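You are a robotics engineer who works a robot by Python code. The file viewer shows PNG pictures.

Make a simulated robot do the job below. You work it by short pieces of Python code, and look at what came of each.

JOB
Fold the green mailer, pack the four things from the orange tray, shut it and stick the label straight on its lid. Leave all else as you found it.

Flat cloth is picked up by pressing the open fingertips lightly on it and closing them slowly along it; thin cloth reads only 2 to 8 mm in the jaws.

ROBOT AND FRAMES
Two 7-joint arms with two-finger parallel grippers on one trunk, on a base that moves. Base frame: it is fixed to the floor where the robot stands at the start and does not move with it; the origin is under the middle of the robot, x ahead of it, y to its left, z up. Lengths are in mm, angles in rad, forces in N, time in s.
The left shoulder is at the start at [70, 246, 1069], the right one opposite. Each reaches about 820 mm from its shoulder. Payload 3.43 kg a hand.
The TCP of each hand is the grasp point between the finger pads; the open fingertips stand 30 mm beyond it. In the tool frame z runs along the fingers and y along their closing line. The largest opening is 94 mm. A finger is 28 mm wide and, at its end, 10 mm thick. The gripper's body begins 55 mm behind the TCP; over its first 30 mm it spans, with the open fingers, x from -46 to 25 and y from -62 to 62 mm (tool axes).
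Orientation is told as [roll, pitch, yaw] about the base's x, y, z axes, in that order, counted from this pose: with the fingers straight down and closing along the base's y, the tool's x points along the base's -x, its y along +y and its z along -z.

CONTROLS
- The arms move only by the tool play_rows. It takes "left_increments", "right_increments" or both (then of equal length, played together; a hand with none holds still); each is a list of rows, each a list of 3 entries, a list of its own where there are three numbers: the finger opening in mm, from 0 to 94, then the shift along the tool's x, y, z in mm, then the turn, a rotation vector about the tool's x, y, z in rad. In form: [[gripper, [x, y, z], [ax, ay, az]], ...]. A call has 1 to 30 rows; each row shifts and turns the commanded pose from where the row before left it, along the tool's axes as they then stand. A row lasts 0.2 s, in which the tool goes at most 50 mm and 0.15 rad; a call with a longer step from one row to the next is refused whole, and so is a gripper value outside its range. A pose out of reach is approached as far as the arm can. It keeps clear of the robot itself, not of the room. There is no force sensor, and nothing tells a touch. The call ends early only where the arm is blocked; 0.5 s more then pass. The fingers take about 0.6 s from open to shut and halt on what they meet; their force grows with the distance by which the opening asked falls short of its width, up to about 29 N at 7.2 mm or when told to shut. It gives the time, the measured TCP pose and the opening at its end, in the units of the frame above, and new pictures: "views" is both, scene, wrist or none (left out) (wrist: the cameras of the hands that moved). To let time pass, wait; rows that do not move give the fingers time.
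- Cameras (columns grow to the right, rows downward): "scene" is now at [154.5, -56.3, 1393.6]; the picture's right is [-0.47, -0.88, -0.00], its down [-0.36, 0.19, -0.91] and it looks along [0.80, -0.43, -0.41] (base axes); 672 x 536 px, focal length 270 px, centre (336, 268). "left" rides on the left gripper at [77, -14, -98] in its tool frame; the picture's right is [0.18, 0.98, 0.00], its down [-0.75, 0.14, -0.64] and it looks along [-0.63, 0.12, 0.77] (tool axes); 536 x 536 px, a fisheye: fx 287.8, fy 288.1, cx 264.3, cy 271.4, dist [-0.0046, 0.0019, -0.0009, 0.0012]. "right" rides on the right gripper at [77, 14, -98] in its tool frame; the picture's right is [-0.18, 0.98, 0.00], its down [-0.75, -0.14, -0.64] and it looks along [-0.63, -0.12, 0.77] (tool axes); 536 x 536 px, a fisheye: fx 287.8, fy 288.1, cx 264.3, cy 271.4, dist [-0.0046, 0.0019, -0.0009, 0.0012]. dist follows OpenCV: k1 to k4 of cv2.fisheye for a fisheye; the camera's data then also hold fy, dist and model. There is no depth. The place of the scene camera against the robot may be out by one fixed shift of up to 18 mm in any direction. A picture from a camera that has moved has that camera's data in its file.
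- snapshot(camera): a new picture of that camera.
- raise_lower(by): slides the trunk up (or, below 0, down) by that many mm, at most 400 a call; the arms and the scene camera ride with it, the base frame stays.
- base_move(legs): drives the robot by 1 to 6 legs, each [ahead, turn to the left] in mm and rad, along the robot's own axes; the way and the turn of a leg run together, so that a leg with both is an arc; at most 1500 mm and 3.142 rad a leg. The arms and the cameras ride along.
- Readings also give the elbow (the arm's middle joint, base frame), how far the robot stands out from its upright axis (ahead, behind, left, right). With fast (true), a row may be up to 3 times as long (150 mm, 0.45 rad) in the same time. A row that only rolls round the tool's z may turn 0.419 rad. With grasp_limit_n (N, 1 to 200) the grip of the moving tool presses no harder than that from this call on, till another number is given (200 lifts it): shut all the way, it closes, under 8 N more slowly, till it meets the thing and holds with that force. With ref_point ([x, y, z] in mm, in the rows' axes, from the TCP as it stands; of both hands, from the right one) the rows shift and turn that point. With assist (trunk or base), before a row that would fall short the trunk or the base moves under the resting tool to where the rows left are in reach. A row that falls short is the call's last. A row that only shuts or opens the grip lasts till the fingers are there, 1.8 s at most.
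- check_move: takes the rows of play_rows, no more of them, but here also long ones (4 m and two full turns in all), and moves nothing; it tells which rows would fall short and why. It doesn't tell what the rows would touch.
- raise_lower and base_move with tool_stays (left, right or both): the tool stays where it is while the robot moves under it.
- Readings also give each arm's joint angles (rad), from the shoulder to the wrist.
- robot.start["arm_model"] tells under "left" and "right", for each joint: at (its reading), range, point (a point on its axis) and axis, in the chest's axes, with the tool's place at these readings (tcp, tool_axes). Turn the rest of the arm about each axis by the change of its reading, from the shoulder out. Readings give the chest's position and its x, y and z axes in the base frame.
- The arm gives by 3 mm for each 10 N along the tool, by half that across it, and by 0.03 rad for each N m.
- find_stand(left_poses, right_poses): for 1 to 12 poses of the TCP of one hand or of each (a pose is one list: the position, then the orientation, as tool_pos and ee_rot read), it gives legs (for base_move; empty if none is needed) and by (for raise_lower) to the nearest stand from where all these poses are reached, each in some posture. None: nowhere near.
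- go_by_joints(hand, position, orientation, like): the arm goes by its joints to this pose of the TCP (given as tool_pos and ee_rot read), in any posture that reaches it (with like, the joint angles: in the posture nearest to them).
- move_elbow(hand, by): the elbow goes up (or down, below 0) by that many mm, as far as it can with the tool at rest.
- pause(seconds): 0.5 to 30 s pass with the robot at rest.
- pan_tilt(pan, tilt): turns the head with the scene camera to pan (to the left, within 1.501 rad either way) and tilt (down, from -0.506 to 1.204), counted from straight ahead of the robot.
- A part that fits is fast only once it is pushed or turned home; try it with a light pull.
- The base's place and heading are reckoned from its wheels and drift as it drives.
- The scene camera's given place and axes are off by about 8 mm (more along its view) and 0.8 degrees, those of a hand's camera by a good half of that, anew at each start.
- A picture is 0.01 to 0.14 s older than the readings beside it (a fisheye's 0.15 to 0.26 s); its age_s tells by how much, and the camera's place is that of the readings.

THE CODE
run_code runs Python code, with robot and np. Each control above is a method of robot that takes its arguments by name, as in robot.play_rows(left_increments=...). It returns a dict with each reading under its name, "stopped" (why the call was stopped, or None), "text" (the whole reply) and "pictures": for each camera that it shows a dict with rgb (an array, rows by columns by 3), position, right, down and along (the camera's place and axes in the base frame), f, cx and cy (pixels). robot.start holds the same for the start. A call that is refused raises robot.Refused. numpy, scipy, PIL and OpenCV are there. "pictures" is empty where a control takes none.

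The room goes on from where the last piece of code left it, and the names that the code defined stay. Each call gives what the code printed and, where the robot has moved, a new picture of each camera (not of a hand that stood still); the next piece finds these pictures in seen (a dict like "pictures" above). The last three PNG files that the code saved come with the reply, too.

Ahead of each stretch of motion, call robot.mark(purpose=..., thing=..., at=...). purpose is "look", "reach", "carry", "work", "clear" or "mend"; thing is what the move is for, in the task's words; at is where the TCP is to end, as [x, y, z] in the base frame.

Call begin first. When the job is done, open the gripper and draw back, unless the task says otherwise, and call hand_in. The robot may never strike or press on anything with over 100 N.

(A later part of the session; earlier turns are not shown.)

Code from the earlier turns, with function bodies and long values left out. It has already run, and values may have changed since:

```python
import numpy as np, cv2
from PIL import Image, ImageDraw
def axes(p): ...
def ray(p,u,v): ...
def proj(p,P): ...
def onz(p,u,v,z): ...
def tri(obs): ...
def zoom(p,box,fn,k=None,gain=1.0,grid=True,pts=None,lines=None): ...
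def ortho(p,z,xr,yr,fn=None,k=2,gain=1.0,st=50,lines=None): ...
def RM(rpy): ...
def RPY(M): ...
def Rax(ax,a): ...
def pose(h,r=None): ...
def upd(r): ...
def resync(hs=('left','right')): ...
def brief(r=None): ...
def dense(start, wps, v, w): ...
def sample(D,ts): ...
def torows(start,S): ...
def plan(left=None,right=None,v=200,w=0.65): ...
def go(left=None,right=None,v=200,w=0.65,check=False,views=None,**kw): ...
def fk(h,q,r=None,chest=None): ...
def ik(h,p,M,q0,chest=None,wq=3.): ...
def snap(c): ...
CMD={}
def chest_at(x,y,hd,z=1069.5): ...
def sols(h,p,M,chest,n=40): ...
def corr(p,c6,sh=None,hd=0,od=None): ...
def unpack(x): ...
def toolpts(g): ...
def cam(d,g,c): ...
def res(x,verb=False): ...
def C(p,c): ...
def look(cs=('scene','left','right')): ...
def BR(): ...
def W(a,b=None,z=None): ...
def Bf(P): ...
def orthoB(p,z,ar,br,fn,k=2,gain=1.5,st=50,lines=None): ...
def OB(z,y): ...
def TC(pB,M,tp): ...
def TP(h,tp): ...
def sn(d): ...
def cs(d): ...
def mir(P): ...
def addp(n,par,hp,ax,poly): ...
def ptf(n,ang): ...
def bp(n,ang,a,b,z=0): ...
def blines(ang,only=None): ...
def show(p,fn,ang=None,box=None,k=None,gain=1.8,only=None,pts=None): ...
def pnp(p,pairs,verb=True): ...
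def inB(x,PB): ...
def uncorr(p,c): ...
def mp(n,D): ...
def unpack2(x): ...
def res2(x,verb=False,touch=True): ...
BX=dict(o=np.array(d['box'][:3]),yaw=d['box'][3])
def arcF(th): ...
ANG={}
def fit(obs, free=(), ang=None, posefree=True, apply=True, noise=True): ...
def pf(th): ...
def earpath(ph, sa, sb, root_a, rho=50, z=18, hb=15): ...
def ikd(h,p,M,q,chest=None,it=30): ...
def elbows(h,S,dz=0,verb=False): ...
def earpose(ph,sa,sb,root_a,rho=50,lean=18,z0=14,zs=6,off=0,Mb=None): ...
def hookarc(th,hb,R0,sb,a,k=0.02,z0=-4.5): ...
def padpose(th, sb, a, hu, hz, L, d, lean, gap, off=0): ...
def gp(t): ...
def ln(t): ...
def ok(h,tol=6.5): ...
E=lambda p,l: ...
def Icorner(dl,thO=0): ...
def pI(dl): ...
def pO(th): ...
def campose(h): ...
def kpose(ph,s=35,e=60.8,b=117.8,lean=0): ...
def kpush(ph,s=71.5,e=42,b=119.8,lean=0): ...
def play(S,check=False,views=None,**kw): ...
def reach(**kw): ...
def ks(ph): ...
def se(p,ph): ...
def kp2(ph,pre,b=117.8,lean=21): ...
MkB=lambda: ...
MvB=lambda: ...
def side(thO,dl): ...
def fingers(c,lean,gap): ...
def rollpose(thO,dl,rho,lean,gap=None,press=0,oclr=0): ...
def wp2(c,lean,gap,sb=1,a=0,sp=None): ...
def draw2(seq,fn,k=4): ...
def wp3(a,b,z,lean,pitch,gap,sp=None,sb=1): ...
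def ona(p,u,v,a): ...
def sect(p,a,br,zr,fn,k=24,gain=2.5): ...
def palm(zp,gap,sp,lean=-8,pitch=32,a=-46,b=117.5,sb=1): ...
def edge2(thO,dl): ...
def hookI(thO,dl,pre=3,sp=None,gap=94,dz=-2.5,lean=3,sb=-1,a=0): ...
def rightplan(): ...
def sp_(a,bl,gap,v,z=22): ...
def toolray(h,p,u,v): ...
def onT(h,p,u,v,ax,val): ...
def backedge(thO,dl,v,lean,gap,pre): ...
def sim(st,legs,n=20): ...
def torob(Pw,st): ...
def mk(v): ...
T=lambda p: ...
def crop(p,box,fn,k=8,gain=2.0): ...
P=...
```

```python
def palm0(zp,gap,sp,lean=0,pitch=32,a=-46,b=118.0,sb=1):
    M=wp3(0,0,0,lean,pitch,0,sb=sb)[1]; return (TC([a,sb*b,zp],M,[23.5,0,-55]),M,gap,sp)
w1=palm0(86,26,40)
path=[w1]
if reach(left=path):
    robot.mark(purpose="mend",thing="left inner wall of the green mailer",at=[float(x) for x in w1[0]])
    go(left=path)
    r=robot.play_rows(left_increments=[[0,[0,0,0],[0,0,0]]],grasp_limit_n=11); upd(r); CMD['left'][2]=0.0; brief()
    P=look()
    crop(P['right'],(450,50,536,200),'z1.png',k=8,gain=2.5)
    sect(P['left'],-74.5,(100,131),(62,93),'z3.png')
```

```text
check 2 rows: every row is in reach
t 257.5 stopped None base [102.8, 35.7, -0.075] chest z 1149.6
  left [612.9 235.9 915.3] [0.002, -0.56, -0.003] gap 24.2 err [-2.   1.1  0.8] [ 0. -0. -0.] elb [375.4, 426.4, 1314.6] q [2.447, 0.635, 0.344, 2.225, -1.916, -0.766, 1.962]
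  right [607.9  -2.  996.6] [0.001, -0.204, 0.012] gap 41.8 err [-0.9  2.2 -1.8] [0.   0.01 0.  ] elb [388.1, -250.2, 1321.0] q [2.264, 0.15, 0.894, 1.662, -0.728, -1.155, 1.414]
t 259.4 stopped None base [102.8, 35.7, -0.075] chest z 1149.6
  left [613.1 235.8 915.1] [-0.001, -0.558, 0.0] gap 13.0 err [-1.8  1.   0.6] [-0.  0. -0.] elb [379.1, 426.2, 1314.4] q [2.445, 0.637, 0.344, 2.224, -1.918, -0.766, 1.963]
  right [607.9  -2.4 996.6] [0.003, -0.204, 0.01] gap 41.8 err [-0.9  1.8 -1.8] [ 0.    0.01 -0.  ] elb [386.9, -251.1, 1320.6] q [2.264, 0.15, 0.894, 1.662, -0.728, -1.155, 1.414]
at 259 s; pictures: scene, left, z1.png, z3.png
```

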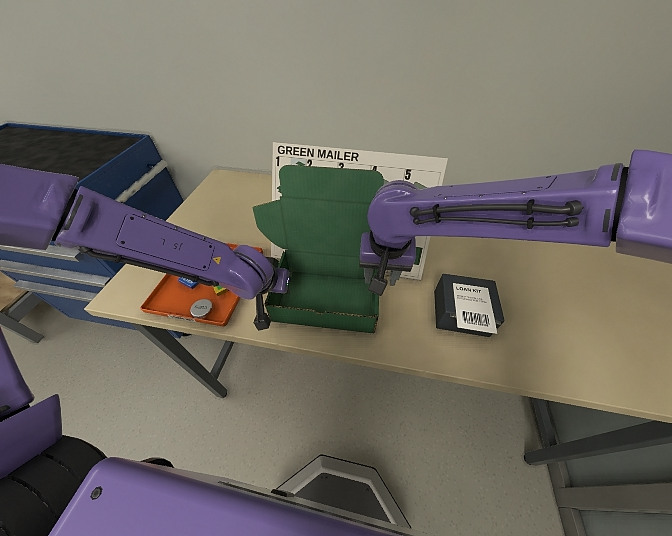

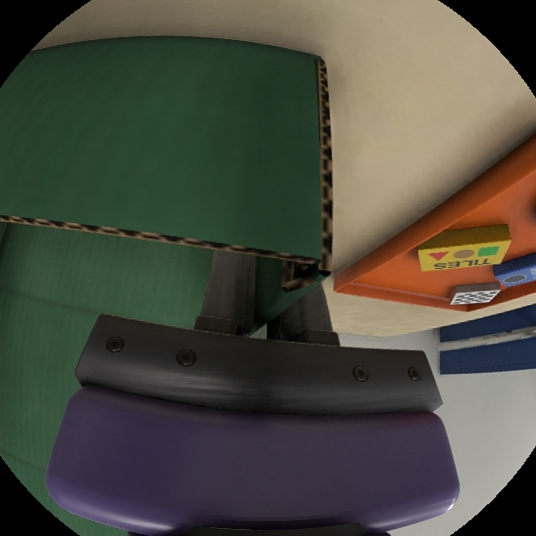

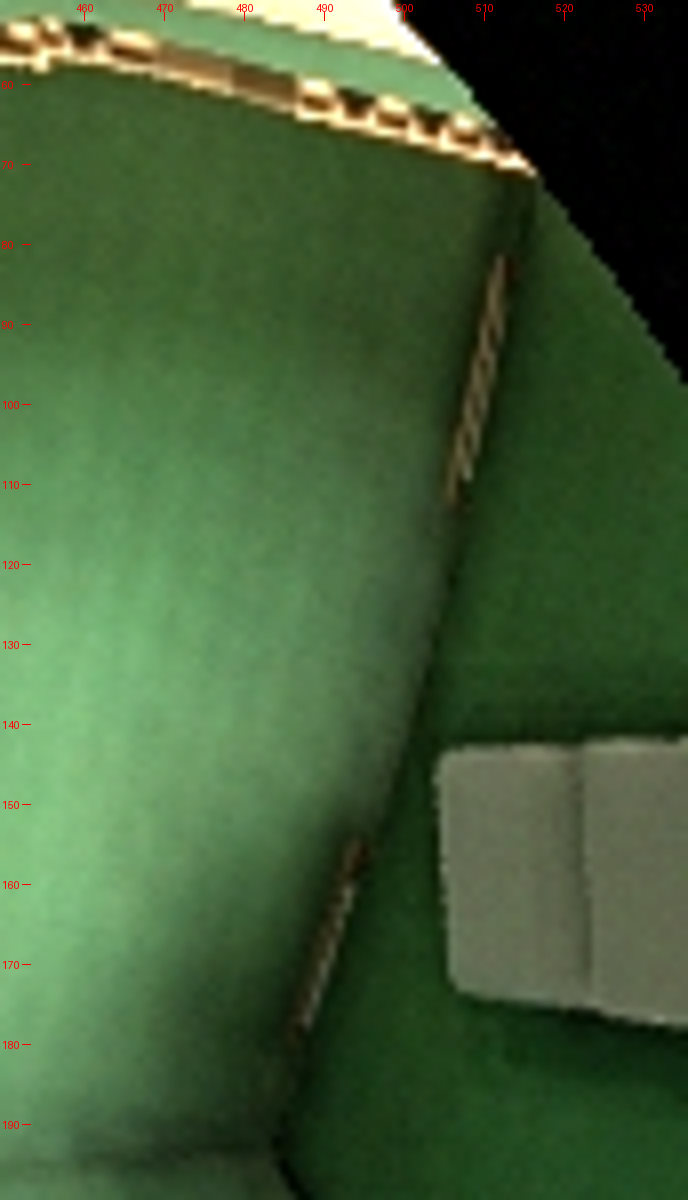

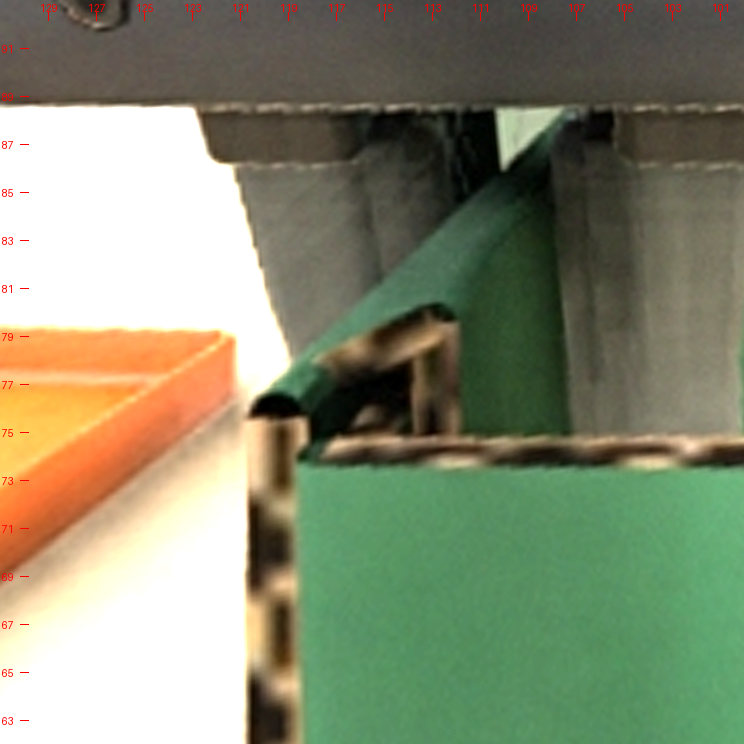

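```python
w1=palm0(68,0,22)
path=[w1]
if reach(left=path):
    robot.mark(purpose="work",thing="left inner wall of the green mailer",at=[float(x) for x in w1[0]])
    go(left=path)
    P=look()
    crop(P['right'],(450,50,536,200),'z1.png',k=8,gain=2.5)
    sect(P['left'],-74.5,(100,131),(62,93),'z3.png')
    print(Bf(TP('left',[23.5,0,-55])))
```

```text
check 6 rows: every row is in reach
t 261.1 stopped None base [102.8, 35.7, -0.075] chest z 1149.9
  left [611.7 233.9 906.5] [0.004, -0.555, 0.002] gap 14.0 err [-3.2 -0.9 10. ] [0. 0. 0.] elb [385.9, 428.5, 1309.0] q [2.405, 0.627, 0.351, 2.206, -1.939, -0.768, 1.984]
  right [605.9  -3.  998. ] [0.0, -0.205, 0.009] gap 41.8 err [-2.9  1.2 -0.4] [-0.  0. -0.] elb [389.1, -252.6, 1322.0] q [2.264, 0.15, 0.894, 1.662, -0.728, -1.155, 1.414]
[-661.09    0.62 -784.54]
at 261 s; pictures: scene, left, z1.png, z3.png
```

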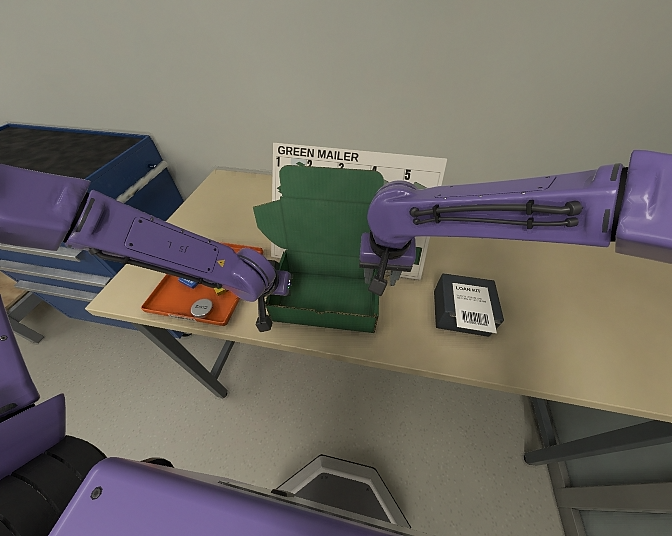

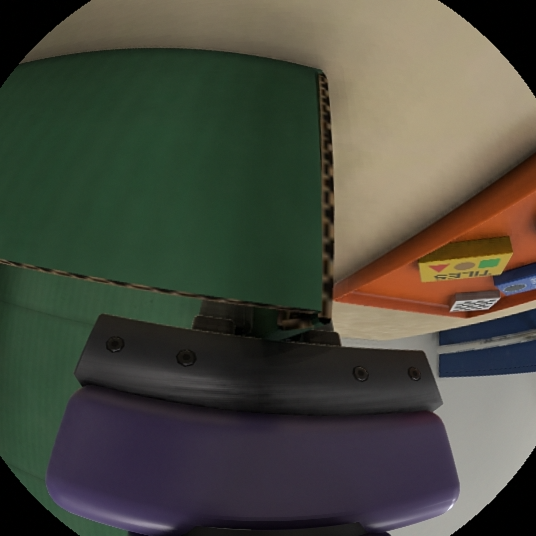

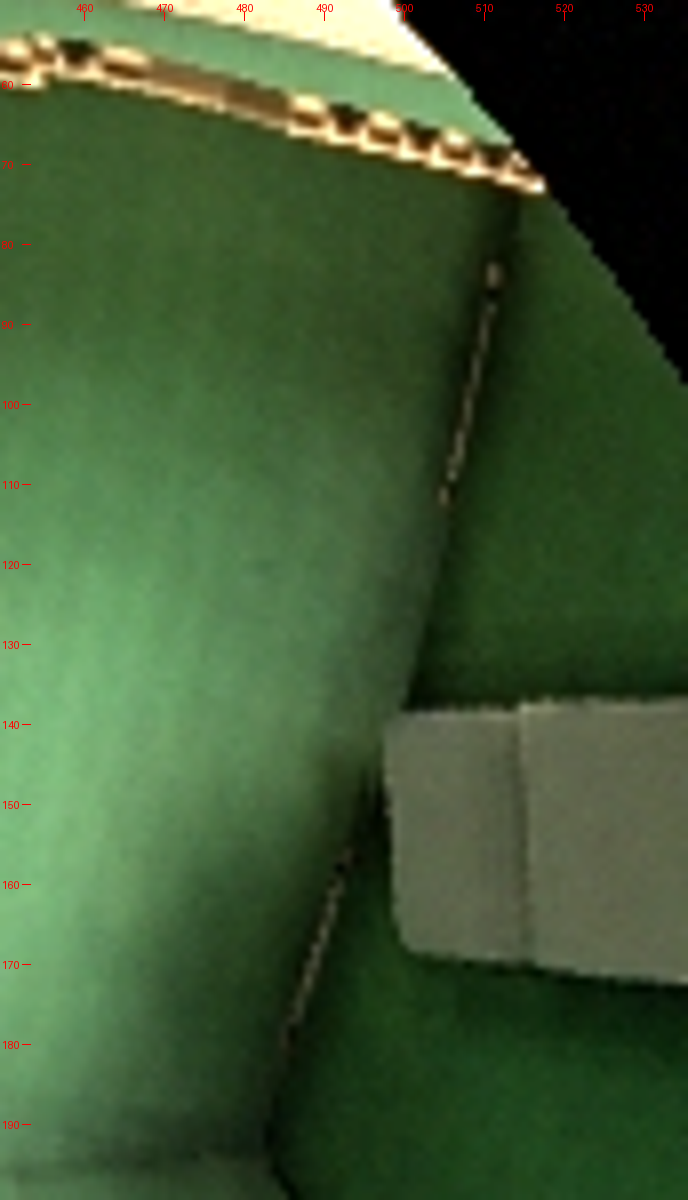

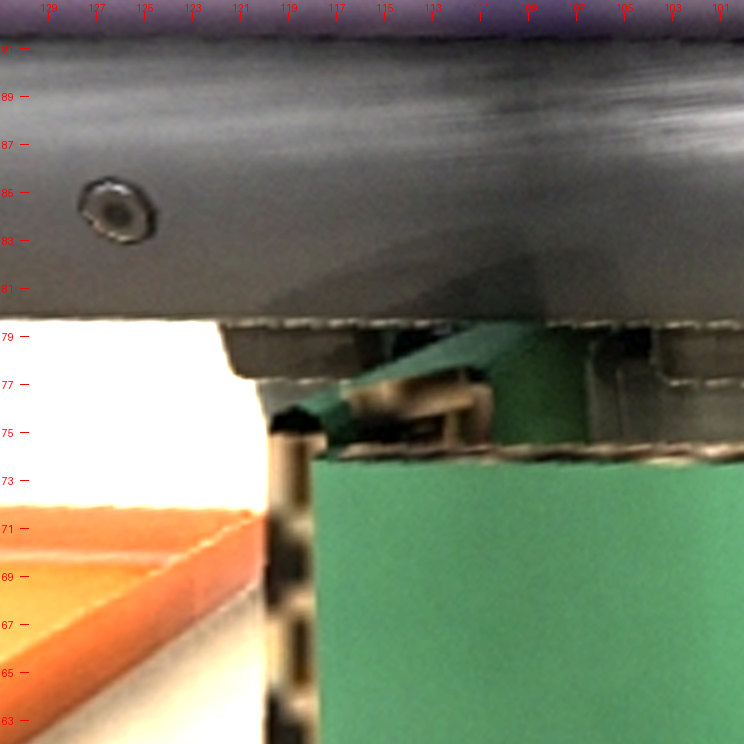

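```python
P_pr1=P
print(TP('left',[23.5,0,-55]), Bf(P['left']['position']))
w1=palm0(67,19,3)
path=[w1]
robot.mark(purpose="work",thing="left inner wall of the green mailer",at=[float(x) for x in w1[0]])
go(left=path)
P=look()
crop(P['right'],(450,50,536,200),'z1.png',k=8,gain=2.5)
sect(P['left'],-74.5,(100,131),(62,93),'z3.png')
print(TP('left',[23.5,0,-55]))
```

```text
[-49.11 116.8   78.16] [-120.06  101.7    83.74]
t 262.2 stopped None base [102.8, 35.7, -0.075] chest z 1149.0
  left [612.2 235.  904. ] [-0.003, -0.537, -0.001] gap 18.7 err [-2.7  0.2  8.5] [-0.    0.02 -0.  ] elb [386.1, 426.4, 1310.6] q [2.407, 0.625, 0.347, 2.201, -1.918, -0.747, 1.955]
  right [607.2  -4.  998. ] [0.0, -0.205, 0.009] gap 41.8 err [-1.6  0.2 -0.4] [-0.  0. -0.] elb [387.1, -252.1, 1320.6] q [2.264, 0.15, 0.894, 1.662, -0.728, -1.155, 1.414]
[-47.99 118.43  76.54]
at 262 s; pictures: scene, left, z1.png, z3.png
```

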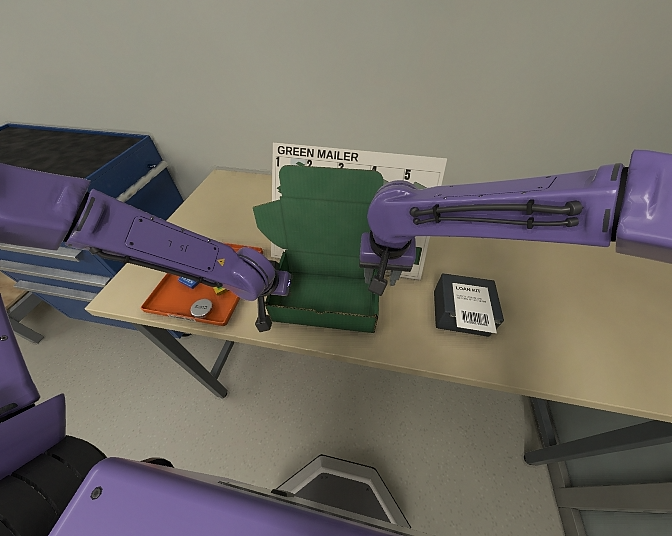

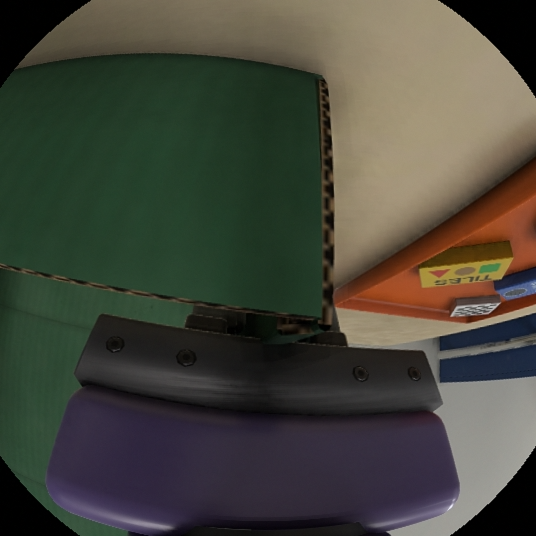

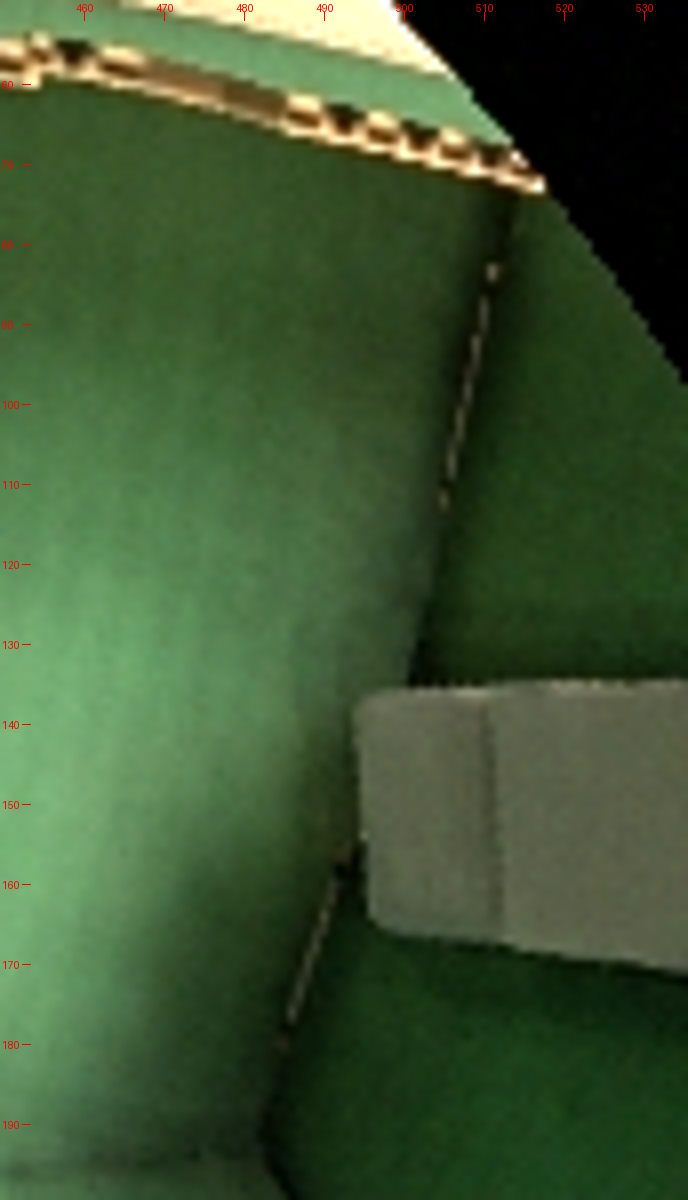

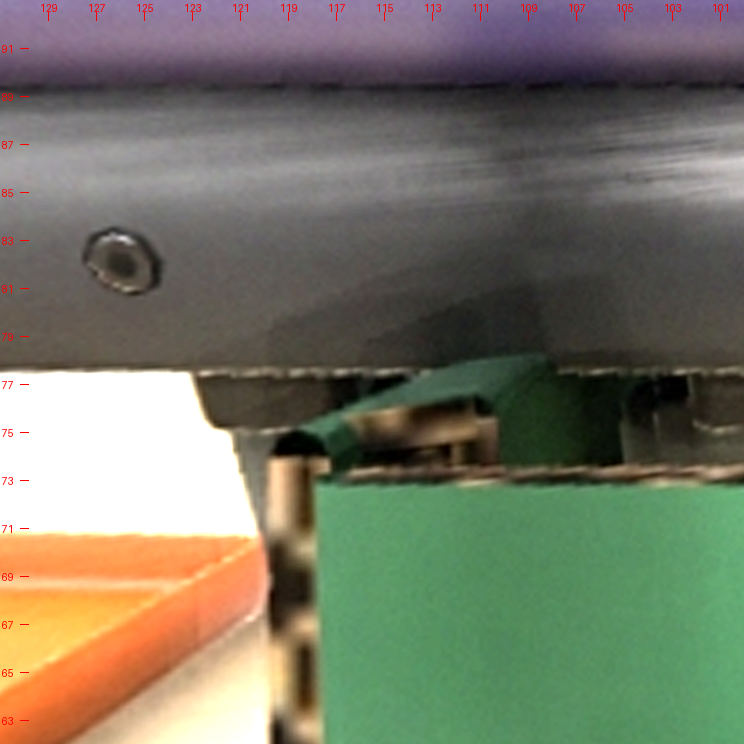

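```python
P_pr2=P
def ispic(x): return isinstance(x,dict) and 'rgb' in x
for k,v in list(globals().items()):
    if k.startswith('_'): continue
    if ispic(v): print(k,'pic',np.round(v['position']))
    elif isinstance(v,dict) and v and all(ispic(x) for x in v.values()): print(k,{c:np.round(x['position']).tolist() for c,x in v.items()})
    elif isinstance(v,(list,tuple)) and v and all(ispic(x) or (isinstance(x,dict) and x and all(ispic(y) for y in x.values())) for x in v): print(k,'list',len(v))
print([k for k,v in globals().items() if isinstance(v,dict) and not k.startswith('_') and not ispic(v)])
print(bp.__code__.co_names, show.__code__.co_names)
import os; print(sorted(os.listdir('.')))
```

```text
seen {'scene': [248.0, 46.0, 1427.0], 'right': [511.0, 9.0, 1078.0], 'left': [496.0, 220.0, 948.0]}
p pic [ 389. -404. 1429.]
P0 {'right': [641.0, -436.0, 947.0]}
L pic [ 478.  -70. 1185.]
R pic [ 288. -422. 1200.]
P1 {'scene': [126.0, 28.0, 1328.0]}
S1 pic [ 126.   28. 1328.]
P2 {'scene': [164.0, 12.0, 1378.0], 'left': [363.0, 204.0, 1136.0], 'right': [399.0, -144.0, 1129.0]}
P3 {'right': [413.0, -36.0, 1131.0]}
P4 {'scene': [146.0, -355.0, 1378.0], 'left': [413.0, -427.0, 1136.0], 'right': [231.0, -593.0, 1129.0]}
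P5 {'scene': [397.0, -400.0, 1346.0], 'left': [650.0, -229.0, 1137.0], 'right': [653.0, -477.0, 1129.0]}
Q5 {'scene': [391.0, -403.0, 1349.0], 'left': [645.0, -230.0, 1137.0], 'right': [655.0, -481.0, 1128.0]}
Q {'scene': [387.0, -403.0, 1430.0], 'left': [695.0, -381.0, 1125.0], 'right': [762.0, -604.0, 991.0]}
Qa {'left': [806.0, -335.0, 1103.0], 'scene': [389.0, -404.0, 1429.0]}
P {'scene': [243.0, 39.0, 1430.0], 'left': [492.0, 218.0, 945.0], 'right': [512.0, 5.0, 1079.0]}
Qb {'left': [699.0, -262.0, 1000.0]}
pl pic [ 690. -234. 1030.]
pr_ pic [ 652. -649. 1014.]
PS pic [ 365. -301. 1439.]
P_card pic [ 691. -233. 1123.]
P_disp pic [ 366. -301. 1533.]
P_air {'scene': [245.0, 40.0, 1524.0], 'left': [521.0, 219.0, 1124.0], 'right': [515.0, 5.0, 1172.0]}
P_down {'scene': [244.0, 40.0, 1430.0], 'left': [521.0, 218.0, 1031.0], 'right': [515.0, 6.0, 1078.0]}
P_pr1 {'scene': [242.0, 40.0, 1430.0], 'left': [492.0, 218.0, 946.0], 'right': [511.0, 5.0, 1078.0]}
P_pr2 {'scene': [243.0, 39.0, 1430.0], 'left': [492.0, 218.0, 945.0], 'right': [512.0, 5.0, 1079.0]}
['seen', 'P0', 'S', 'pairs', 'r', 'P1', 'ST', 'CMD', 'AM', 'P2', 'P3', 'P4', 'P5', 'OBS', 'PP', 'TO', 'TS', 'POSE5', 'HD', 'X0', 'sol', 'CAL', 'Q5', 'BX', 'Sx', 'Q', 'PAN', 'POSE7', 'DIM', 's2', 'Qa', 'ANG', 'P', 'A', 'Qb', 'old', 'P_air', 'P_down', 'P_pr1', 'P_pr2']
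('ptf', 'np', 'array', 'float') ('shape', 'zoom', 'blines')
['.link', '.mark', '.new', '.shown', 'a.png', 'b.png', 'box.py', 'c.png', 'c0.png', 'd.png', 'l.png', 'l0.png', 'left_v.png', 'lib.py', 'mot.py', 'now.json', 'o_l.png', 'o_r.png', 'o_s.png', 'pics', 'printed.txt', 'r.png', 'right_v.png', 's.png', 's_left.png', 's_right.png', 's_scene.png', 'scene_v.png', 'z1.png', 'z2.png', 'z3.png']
at 262 s; pictures: none, as the robot has not moved
```

```python
import json
def sheet(cam,lo,hi,fn,sz=200,cols=8,gain=1.6):
    L=[f for f in sorted(os.listdir('pics')) if f.endswith(f'_{cam}.png') and lo<=int(f[:3])<=hi]
    keep=[];last=None
    for f in L:
        im=np.array(Image.open('pics/'+f).convert('RGB').resize((67,67))).astype(float)
        if last is None or np.abs(im-last).mean()>2.0: keep.append(f); last=im
    rows=(len(keep)+cols-1)//cols; S=Image.new('RGB',(cols*sz,rows*sz)); d=ImageDraw.Draw(S)
    for i,f in enumerate(keep):
        im=Image.fromarray(np.clip(np.array(Image.open('pics/'+f).convert('RGB')).astype(float)*gain,0,255).astype(np.uint8)).resize((sz,sz),Image.LANCZOS)
        S.paste(im,((i%cols)*sz,(i//cols)*sz)); d.text(((i%cols)*sz+2,(i//cols)*sz+2),f[:3],fill=(255,255,0))
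    S.save(fn); return keep
print(sheet('right',330,500,'a.png')); print(sheet('left',330,500,'b.png'))
print(open('pics/500_left.json').read() if os.path.exists('pics/500_left.json') else open('pics/523_left.json').read())
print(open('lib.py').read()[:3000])
```

```text
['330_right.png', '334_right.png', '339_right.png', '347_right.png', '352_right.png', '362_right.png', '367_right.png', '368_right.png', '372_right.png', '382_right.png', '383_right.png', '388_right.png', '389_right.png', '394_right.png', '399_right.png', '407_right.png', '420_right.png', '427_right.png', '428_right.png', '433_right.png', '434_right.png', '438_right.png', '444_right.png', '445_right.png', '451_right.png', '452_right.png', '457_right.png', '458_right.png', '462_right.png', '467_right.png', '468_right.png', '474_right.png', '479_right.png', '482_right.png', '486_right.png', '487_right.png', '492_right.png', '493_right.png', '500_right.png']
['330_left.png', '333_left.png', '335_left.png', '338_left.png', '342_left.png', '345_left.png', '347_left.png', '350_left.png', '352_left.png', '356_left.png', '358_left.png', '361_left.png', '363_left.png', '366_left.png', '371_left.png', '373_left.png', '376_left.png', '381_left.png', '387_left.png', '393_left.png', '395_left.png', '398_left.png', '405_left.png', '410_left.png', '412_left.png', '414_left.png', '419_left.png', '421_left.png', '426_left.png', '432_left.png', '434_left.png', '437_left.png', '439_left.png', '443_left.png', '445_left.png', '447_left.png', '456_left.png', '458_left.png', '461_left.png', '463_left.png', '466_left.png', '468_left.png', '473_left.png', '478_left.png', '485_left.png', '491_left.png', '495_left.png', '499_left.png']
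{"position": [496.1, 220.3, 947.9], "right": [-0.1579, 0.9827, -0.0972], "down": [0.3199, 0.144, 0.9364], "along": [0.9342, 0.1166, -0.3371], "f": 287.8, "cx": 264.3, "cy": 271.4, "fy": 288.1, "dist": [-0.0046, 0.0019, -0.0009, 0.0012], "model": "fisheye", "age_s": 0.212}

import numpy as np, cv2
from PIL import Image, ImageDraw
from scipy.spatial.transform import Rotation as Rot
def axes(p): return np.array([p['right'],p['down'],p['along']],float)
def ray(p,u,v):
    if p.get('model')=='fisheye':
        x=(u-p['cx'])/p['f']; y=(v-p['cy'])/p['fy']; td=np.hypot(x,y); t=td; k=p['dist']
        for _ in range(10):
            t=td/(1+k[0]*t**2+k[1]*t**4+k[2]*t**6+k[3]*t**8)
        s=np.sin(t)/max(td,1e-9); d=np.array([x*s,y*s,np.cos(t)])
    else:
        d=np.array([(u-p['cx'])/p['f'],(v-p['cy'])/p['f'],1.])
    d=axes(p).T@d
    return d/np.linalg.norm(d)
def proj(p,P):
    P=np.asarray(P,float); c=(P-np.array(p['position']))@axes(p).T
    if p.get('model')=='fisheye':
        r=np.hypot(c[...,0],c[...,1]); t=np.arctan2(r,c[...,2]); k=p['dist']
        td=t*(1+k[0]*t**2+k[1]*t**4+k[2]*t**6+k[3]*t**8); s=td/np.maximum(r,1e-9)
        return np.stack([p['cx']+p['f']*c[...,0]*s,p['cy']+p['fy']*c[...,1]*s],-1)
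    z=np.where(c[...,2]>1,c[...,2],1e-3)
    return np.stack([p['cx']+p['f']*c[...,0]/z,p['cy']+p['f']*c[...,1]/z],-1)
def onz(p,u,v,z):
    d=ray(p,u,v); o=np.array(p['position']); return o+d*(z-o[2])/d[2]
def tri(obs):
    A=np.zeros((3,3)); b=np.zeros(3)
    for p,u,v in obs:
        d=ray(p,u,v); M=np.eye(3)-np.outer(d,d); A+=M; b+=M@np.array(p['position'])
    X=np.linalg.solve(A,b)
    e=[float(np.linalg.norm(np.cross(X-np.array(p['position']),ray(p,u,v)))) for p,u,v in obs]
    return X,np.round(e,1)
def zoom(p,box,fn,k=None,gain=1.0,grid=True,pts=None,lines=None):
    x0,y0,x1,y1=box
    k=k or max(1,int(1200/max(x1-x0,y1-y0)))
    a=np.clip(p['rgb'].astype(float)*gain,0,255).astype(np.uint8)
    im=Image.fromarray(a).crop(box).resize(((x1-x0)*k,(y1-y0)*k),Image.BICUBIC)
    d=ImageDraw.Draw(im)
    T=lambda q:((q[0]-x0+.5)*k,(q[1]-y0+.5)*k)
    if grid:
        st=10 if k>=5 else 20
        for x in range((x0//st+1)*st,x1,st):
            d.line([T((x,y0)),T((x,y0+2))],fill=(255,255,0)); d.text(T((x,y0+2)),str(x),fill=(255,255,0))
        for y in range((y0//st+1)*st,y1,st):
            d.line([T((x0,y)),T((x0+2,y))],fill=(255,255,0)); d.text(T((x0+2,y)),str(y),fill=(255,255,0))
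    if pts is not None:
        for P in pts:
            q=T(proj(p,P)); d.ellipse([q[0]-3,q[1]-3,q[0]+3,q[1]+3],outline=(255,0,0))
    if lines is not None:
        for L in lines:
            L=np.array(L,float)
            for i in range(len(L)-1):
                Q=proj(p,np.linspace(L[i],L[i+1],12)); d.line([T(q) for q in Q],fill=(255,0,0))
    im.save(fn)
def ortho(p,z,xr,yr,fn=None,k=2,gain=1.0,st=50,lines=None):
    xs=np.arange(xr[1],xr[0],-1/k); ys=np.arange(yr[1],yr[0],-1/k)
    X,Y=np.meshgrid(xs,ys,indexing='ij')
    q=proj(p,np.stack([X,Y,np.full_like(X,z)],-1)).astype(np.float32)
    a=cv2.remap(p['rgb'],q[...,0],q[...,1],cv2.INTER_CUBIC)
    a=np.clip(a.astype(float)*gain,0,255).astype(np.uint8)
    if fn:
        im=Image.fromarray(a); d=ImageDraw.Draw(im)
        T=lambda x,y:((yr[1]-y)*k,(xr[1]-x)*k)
at 262 s; pictures: a.png, b.png
```

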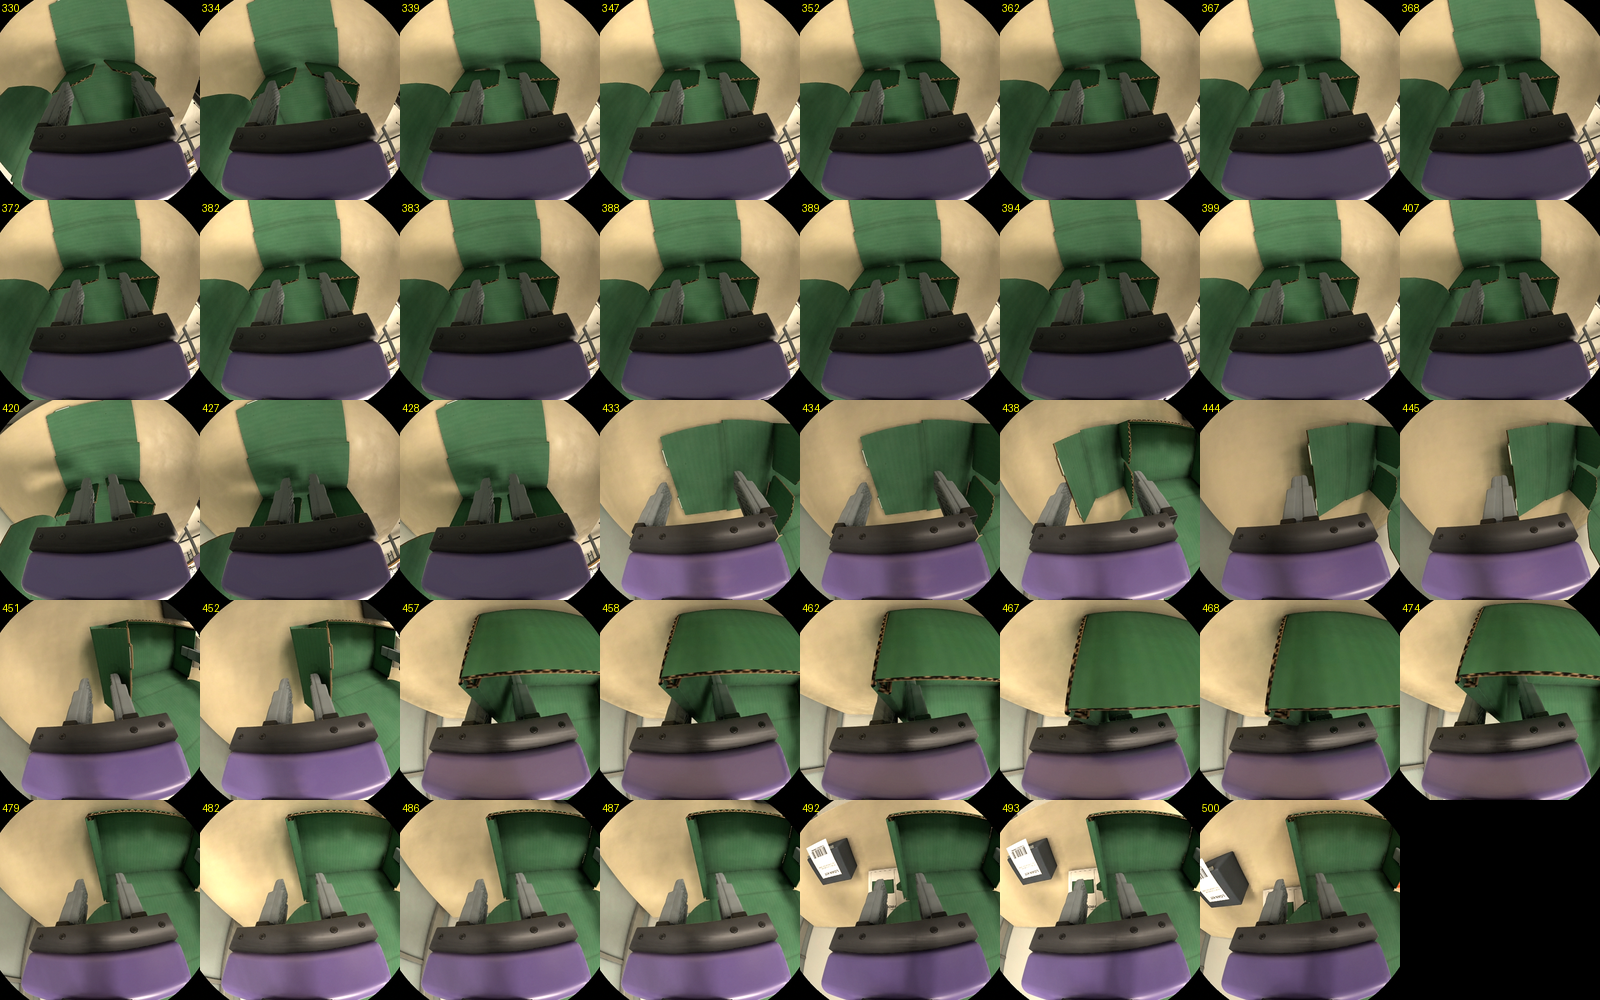

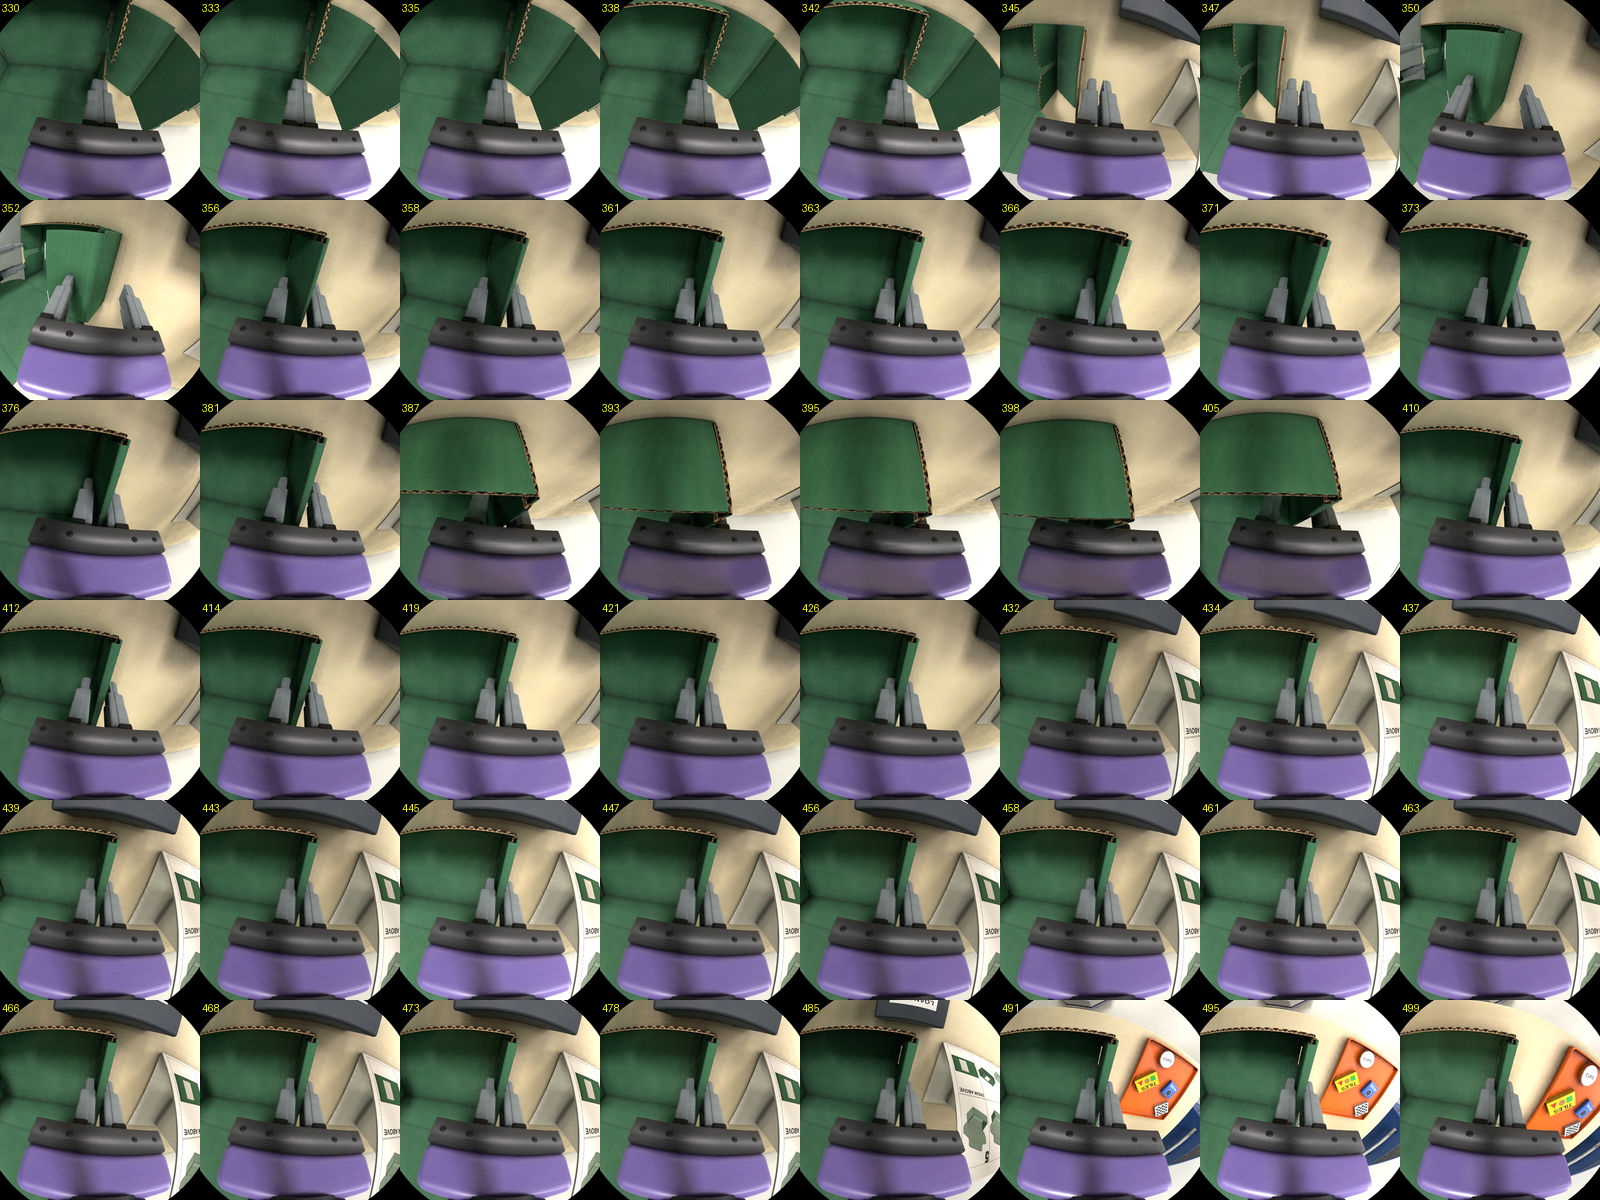

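```python
def ld(n,c):
    d=json.load(open(f'pics/{n:03d}_{c}.json')); d['rgb']=np.array(Image.open(f'pics/{n:03d}_{c}.png').convert('RGB')); return d
def tiles(L,fn,k=5,cols=4,gain=2.5):
    w=max(b[2]-b[0] for _,_,b in L)*k; h=max(b[3]-b[1] for _,_,b in L)*k; rows=(len(L)+cols-1)//cols
    S=Image.new('RGB',(cols*w,rows*h)); d=ImageDraw.Draw(S)
    for i,(t,p,b) in enumerate(L):
        im=Image.fromarray(np.clip(p['rgb'].astype(float)*gain,0,255).astype(np.uint8)).crop(b); im=im.resize((im.width*k,im.height*k),Image.BICUBIC)
        S.paste(im,((i%cols)*w,(i//cols)*h)); d.text(((i%cols)*w+2,(i//cols)*h+2),str(t),fill=(255,0,0))
    S.save(fn)
tiles([(457,ld(457,'right'),(145,185,235,275)),(462,ld(462,'right'),(180,185,270,275)),(467,ld(467,'right'),(165,265,255,355)),(474,ld(474,'right'),(145,170,235,260)),
(387,ld(387,'left'),(295,225,385,315)),(393,ld(393,'left'),(275,265,365,355)),(398,ld(398,'left'),(275,275,365,365)),(405,ld(405,'left'),(290,235,380,325)),
('pr1',P_pr1['left'],(260,275,350,365)),('pr2',P_pr2['left'],(260,275,350,365))],'a.png',k=4)
tiles([(433,ld(433,'right'),(150,60,300,330)),(438,ld(438,'right'),(120,90,270,360)),(444,ld(444,'right'),(240,50,390,320)),(451,ld(451,'right'),(280,50,430,320))],'b.png',k=3,gain=1.6)
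```

```text
at 262 s; pictures: a.png, b.png
```

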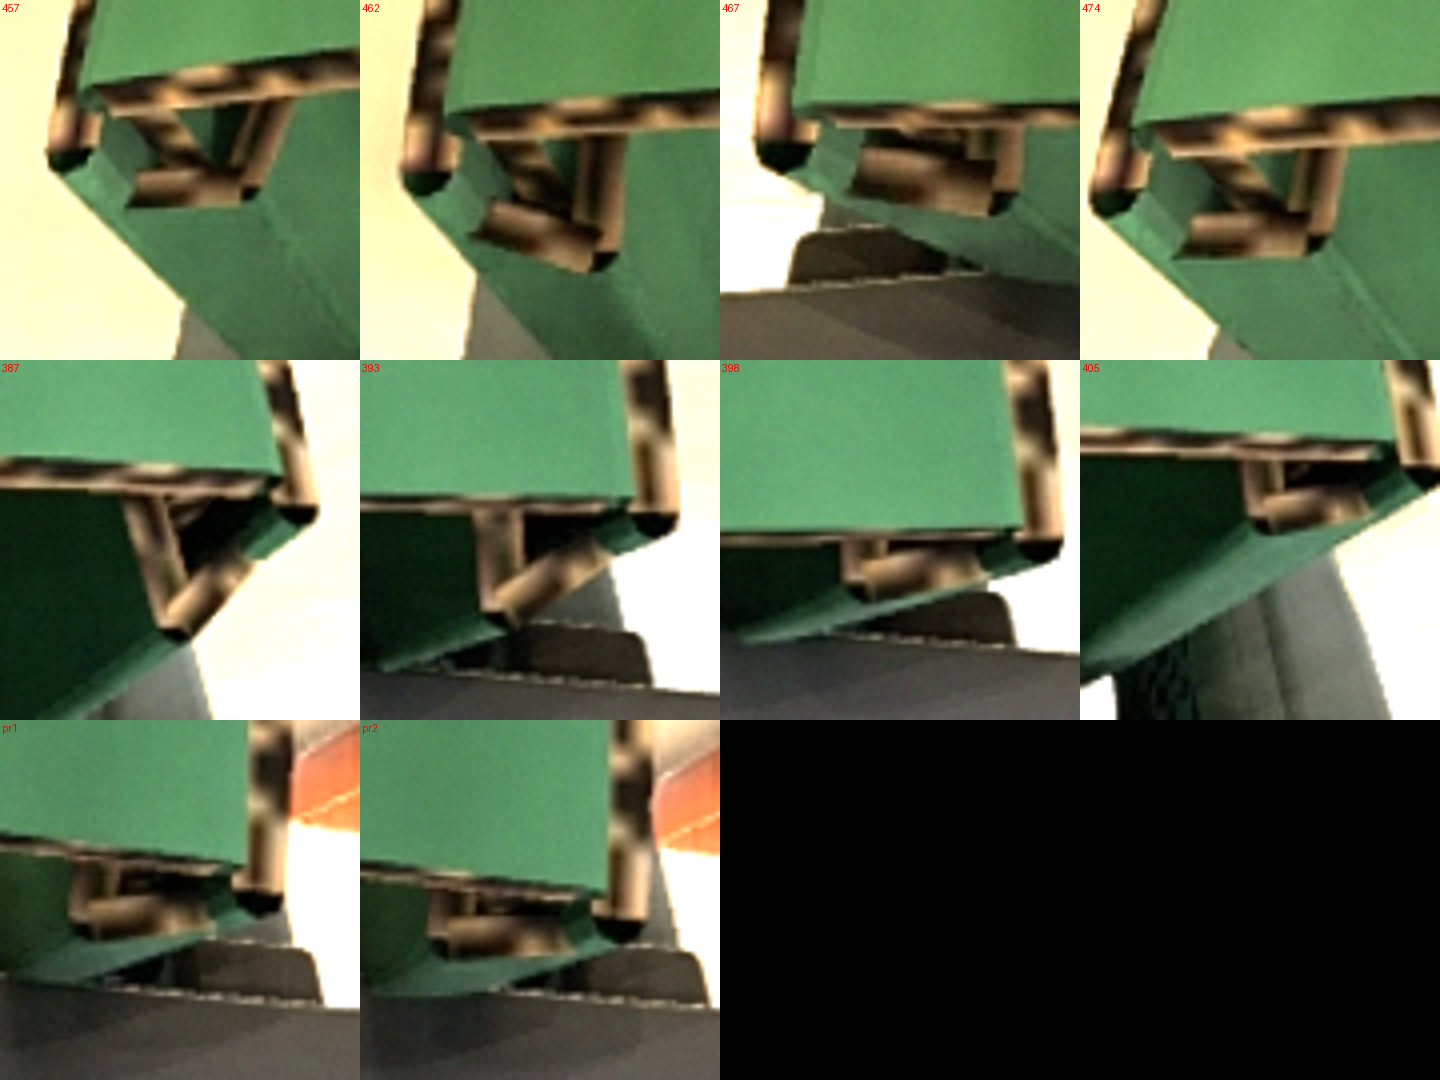

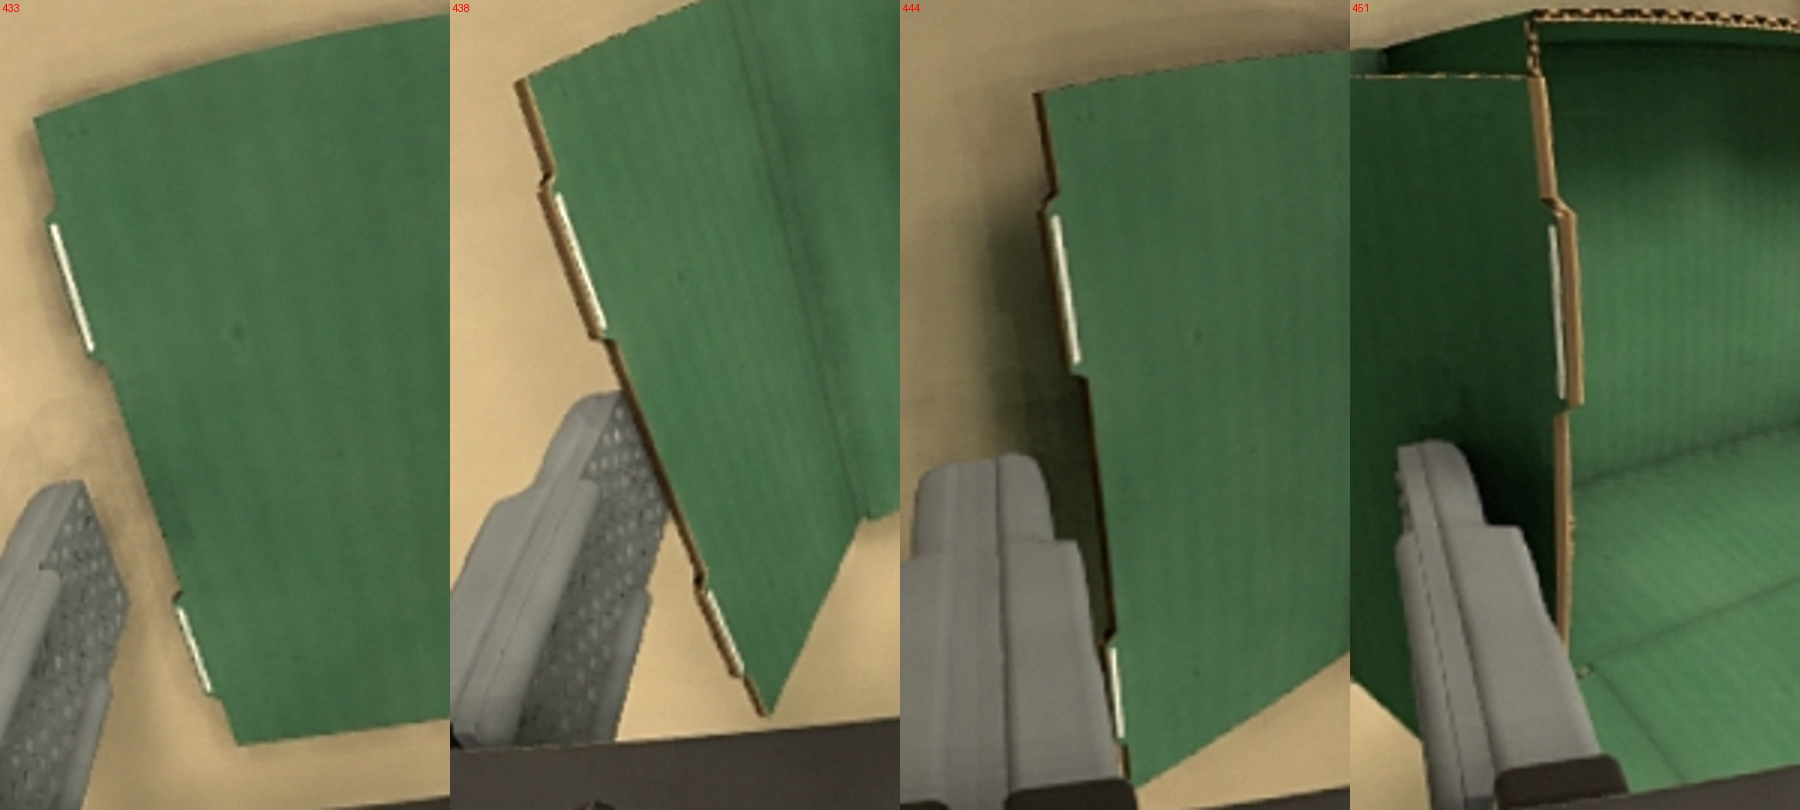

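```python
def rectv(p,hand,uv,half=9,k=24,gain=2.5,D=46):
    A=np.array([[0.18,0.98,0],[-0.75,0.14,-0.64],[-0.63,0.12,0.77]]) if hand=='left' else np.array([[-0.18,0.98,0],[-0.75,-0.14,-0.64],[-0.63,-0.12,0.77]])
    M=axes(p).T@A
    y=M[:,1].copy(); y[2]=0; y/=np.linalg.norm(y); z=np.array([0,0,1.]); x=np.cross(y,z)
    d=ray(p,*uv); c=np.array(p['position'])+d*D/(d@x)
    bs=np.arange(half,-half,-1/k); zs=np.arange(half*.6,-half*.6,-1/k); Z,B=np.meshgrid(zs,bs,indexing='ij')
    q=proj(p,c+B[...,None]*y+Z[...,None]*z).astype(np.float32)
    im=np.clip(cv2.remap(p['rgb'],q[...,0],q[...,1],cv2.INTER_CUBIC).astype(float)*gain,0,255).astype(np.uint8)
    if hand=='right': im=im[:,::-1]
    return Image.fromarray(im)
L=[(462,ld(462,'right'),'right',(220,243)),(467,ld(467,'right'),'right',(212,309)),(474,ld(474,'right'),'right',(183,228)),(398,ld(398,'left'),'left',(326,328)),(405,ld(405,'left'),'left',(350,272)),('pr1',P_pr1['left'],'left',(298,324)),('pr2',P_pr2['left'],'left',(298,329))]
S=Image.new('RGB',(3*440,3*270)); d=ImageDraw.Draw(S)
for i,(t,p,h,uv) in enumerate(L):
    S.paste(rectv(p,h,uv),((i%3)*440,(i//3)*270)); d.text(((i%3)*440+2,(i//3)*270+2),str(t),fill=(255,0,0))
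S.save('a.png')
```

```text
at 262 s; pictures: a.png
```

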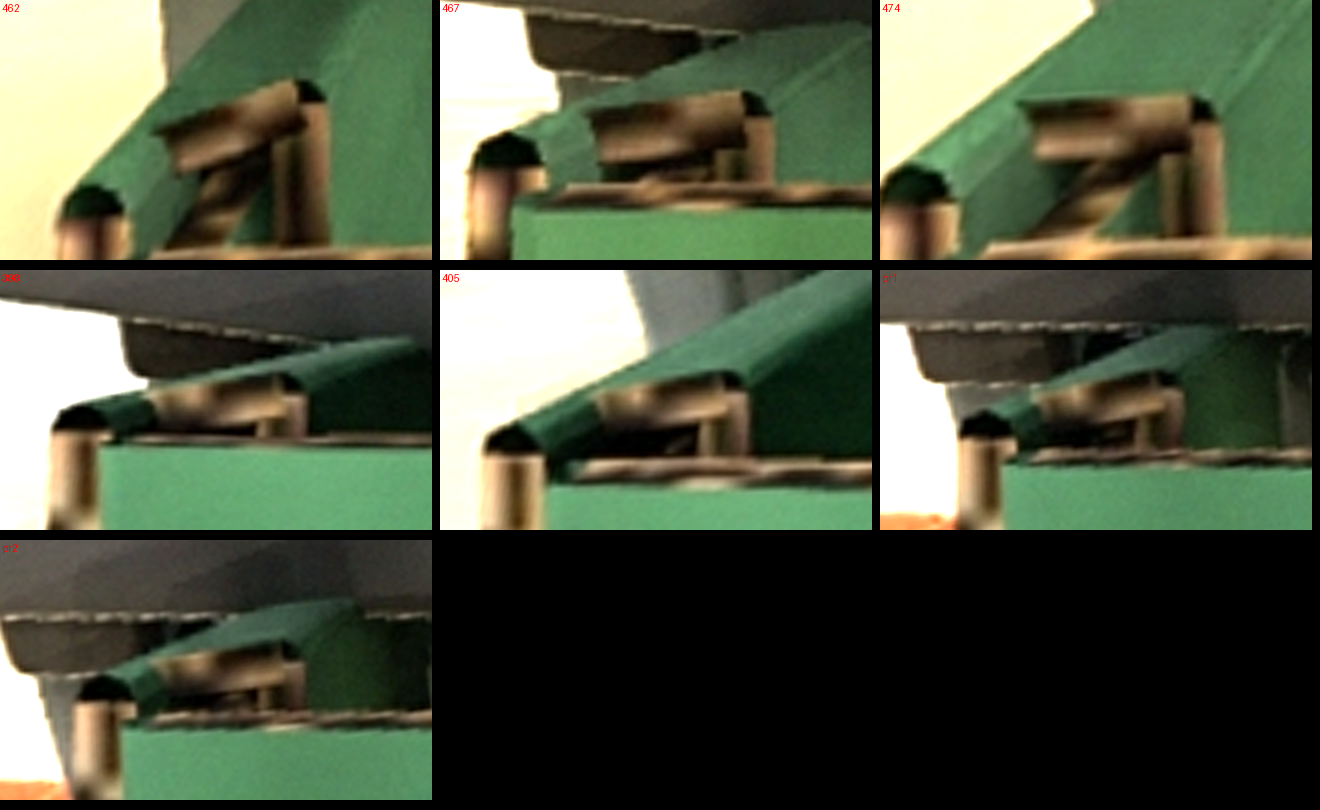

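```python
path=[palm0(66.5,31,10,lean=-2),palm0(61.5,37,8,lean=-8,b=117.5)]
if reach(left=path,w=0.3):
    robot.mark(purpose="work",thing="left inner wall of the green mailer",at=[float(x) for x in path[-1][0]])
    go(left=path,w=0.3)
    P=look(); P_pr3=P
    crop(P['right'],(450,50,536,200),'z1.png',k=8,gain=2.5)
    sect(P['left'],-74.5,(100,131),(62,93),'z3.png')
    print(TP('left',[23.5,0,-55]))
```

```text
check 6 rows: every row is in reach
t 264.1 stopped None base [102.8, 35.7, -0.075] chest z 1149.9
  left [612.4 237.5 901.1] [0.142, -0.518, -0.082] gap 36.9 err [-2.5 -1.6 10.8] [-0.02  0.04 -0.01] elb [394.9, 401.3, 1320.0] q [2.395, 0.527, 0.356, 2.182, -1.829, -0.827, 1.936]
  right [607.5  -3.  998.6] [0.0, -0.205, 0.011] gap 41.8 err [-1.3  1.2  0.2] [-0.  0.  0.] elb [388.7, -249.8, 1318.8] q [2.264, 0.15, 0.894, 1.662, -0.728, -1.155, 1.414]
[-47.32 116.84  74.07]
at 264 s; pictures: scene, left, z1.png, z3.png
```

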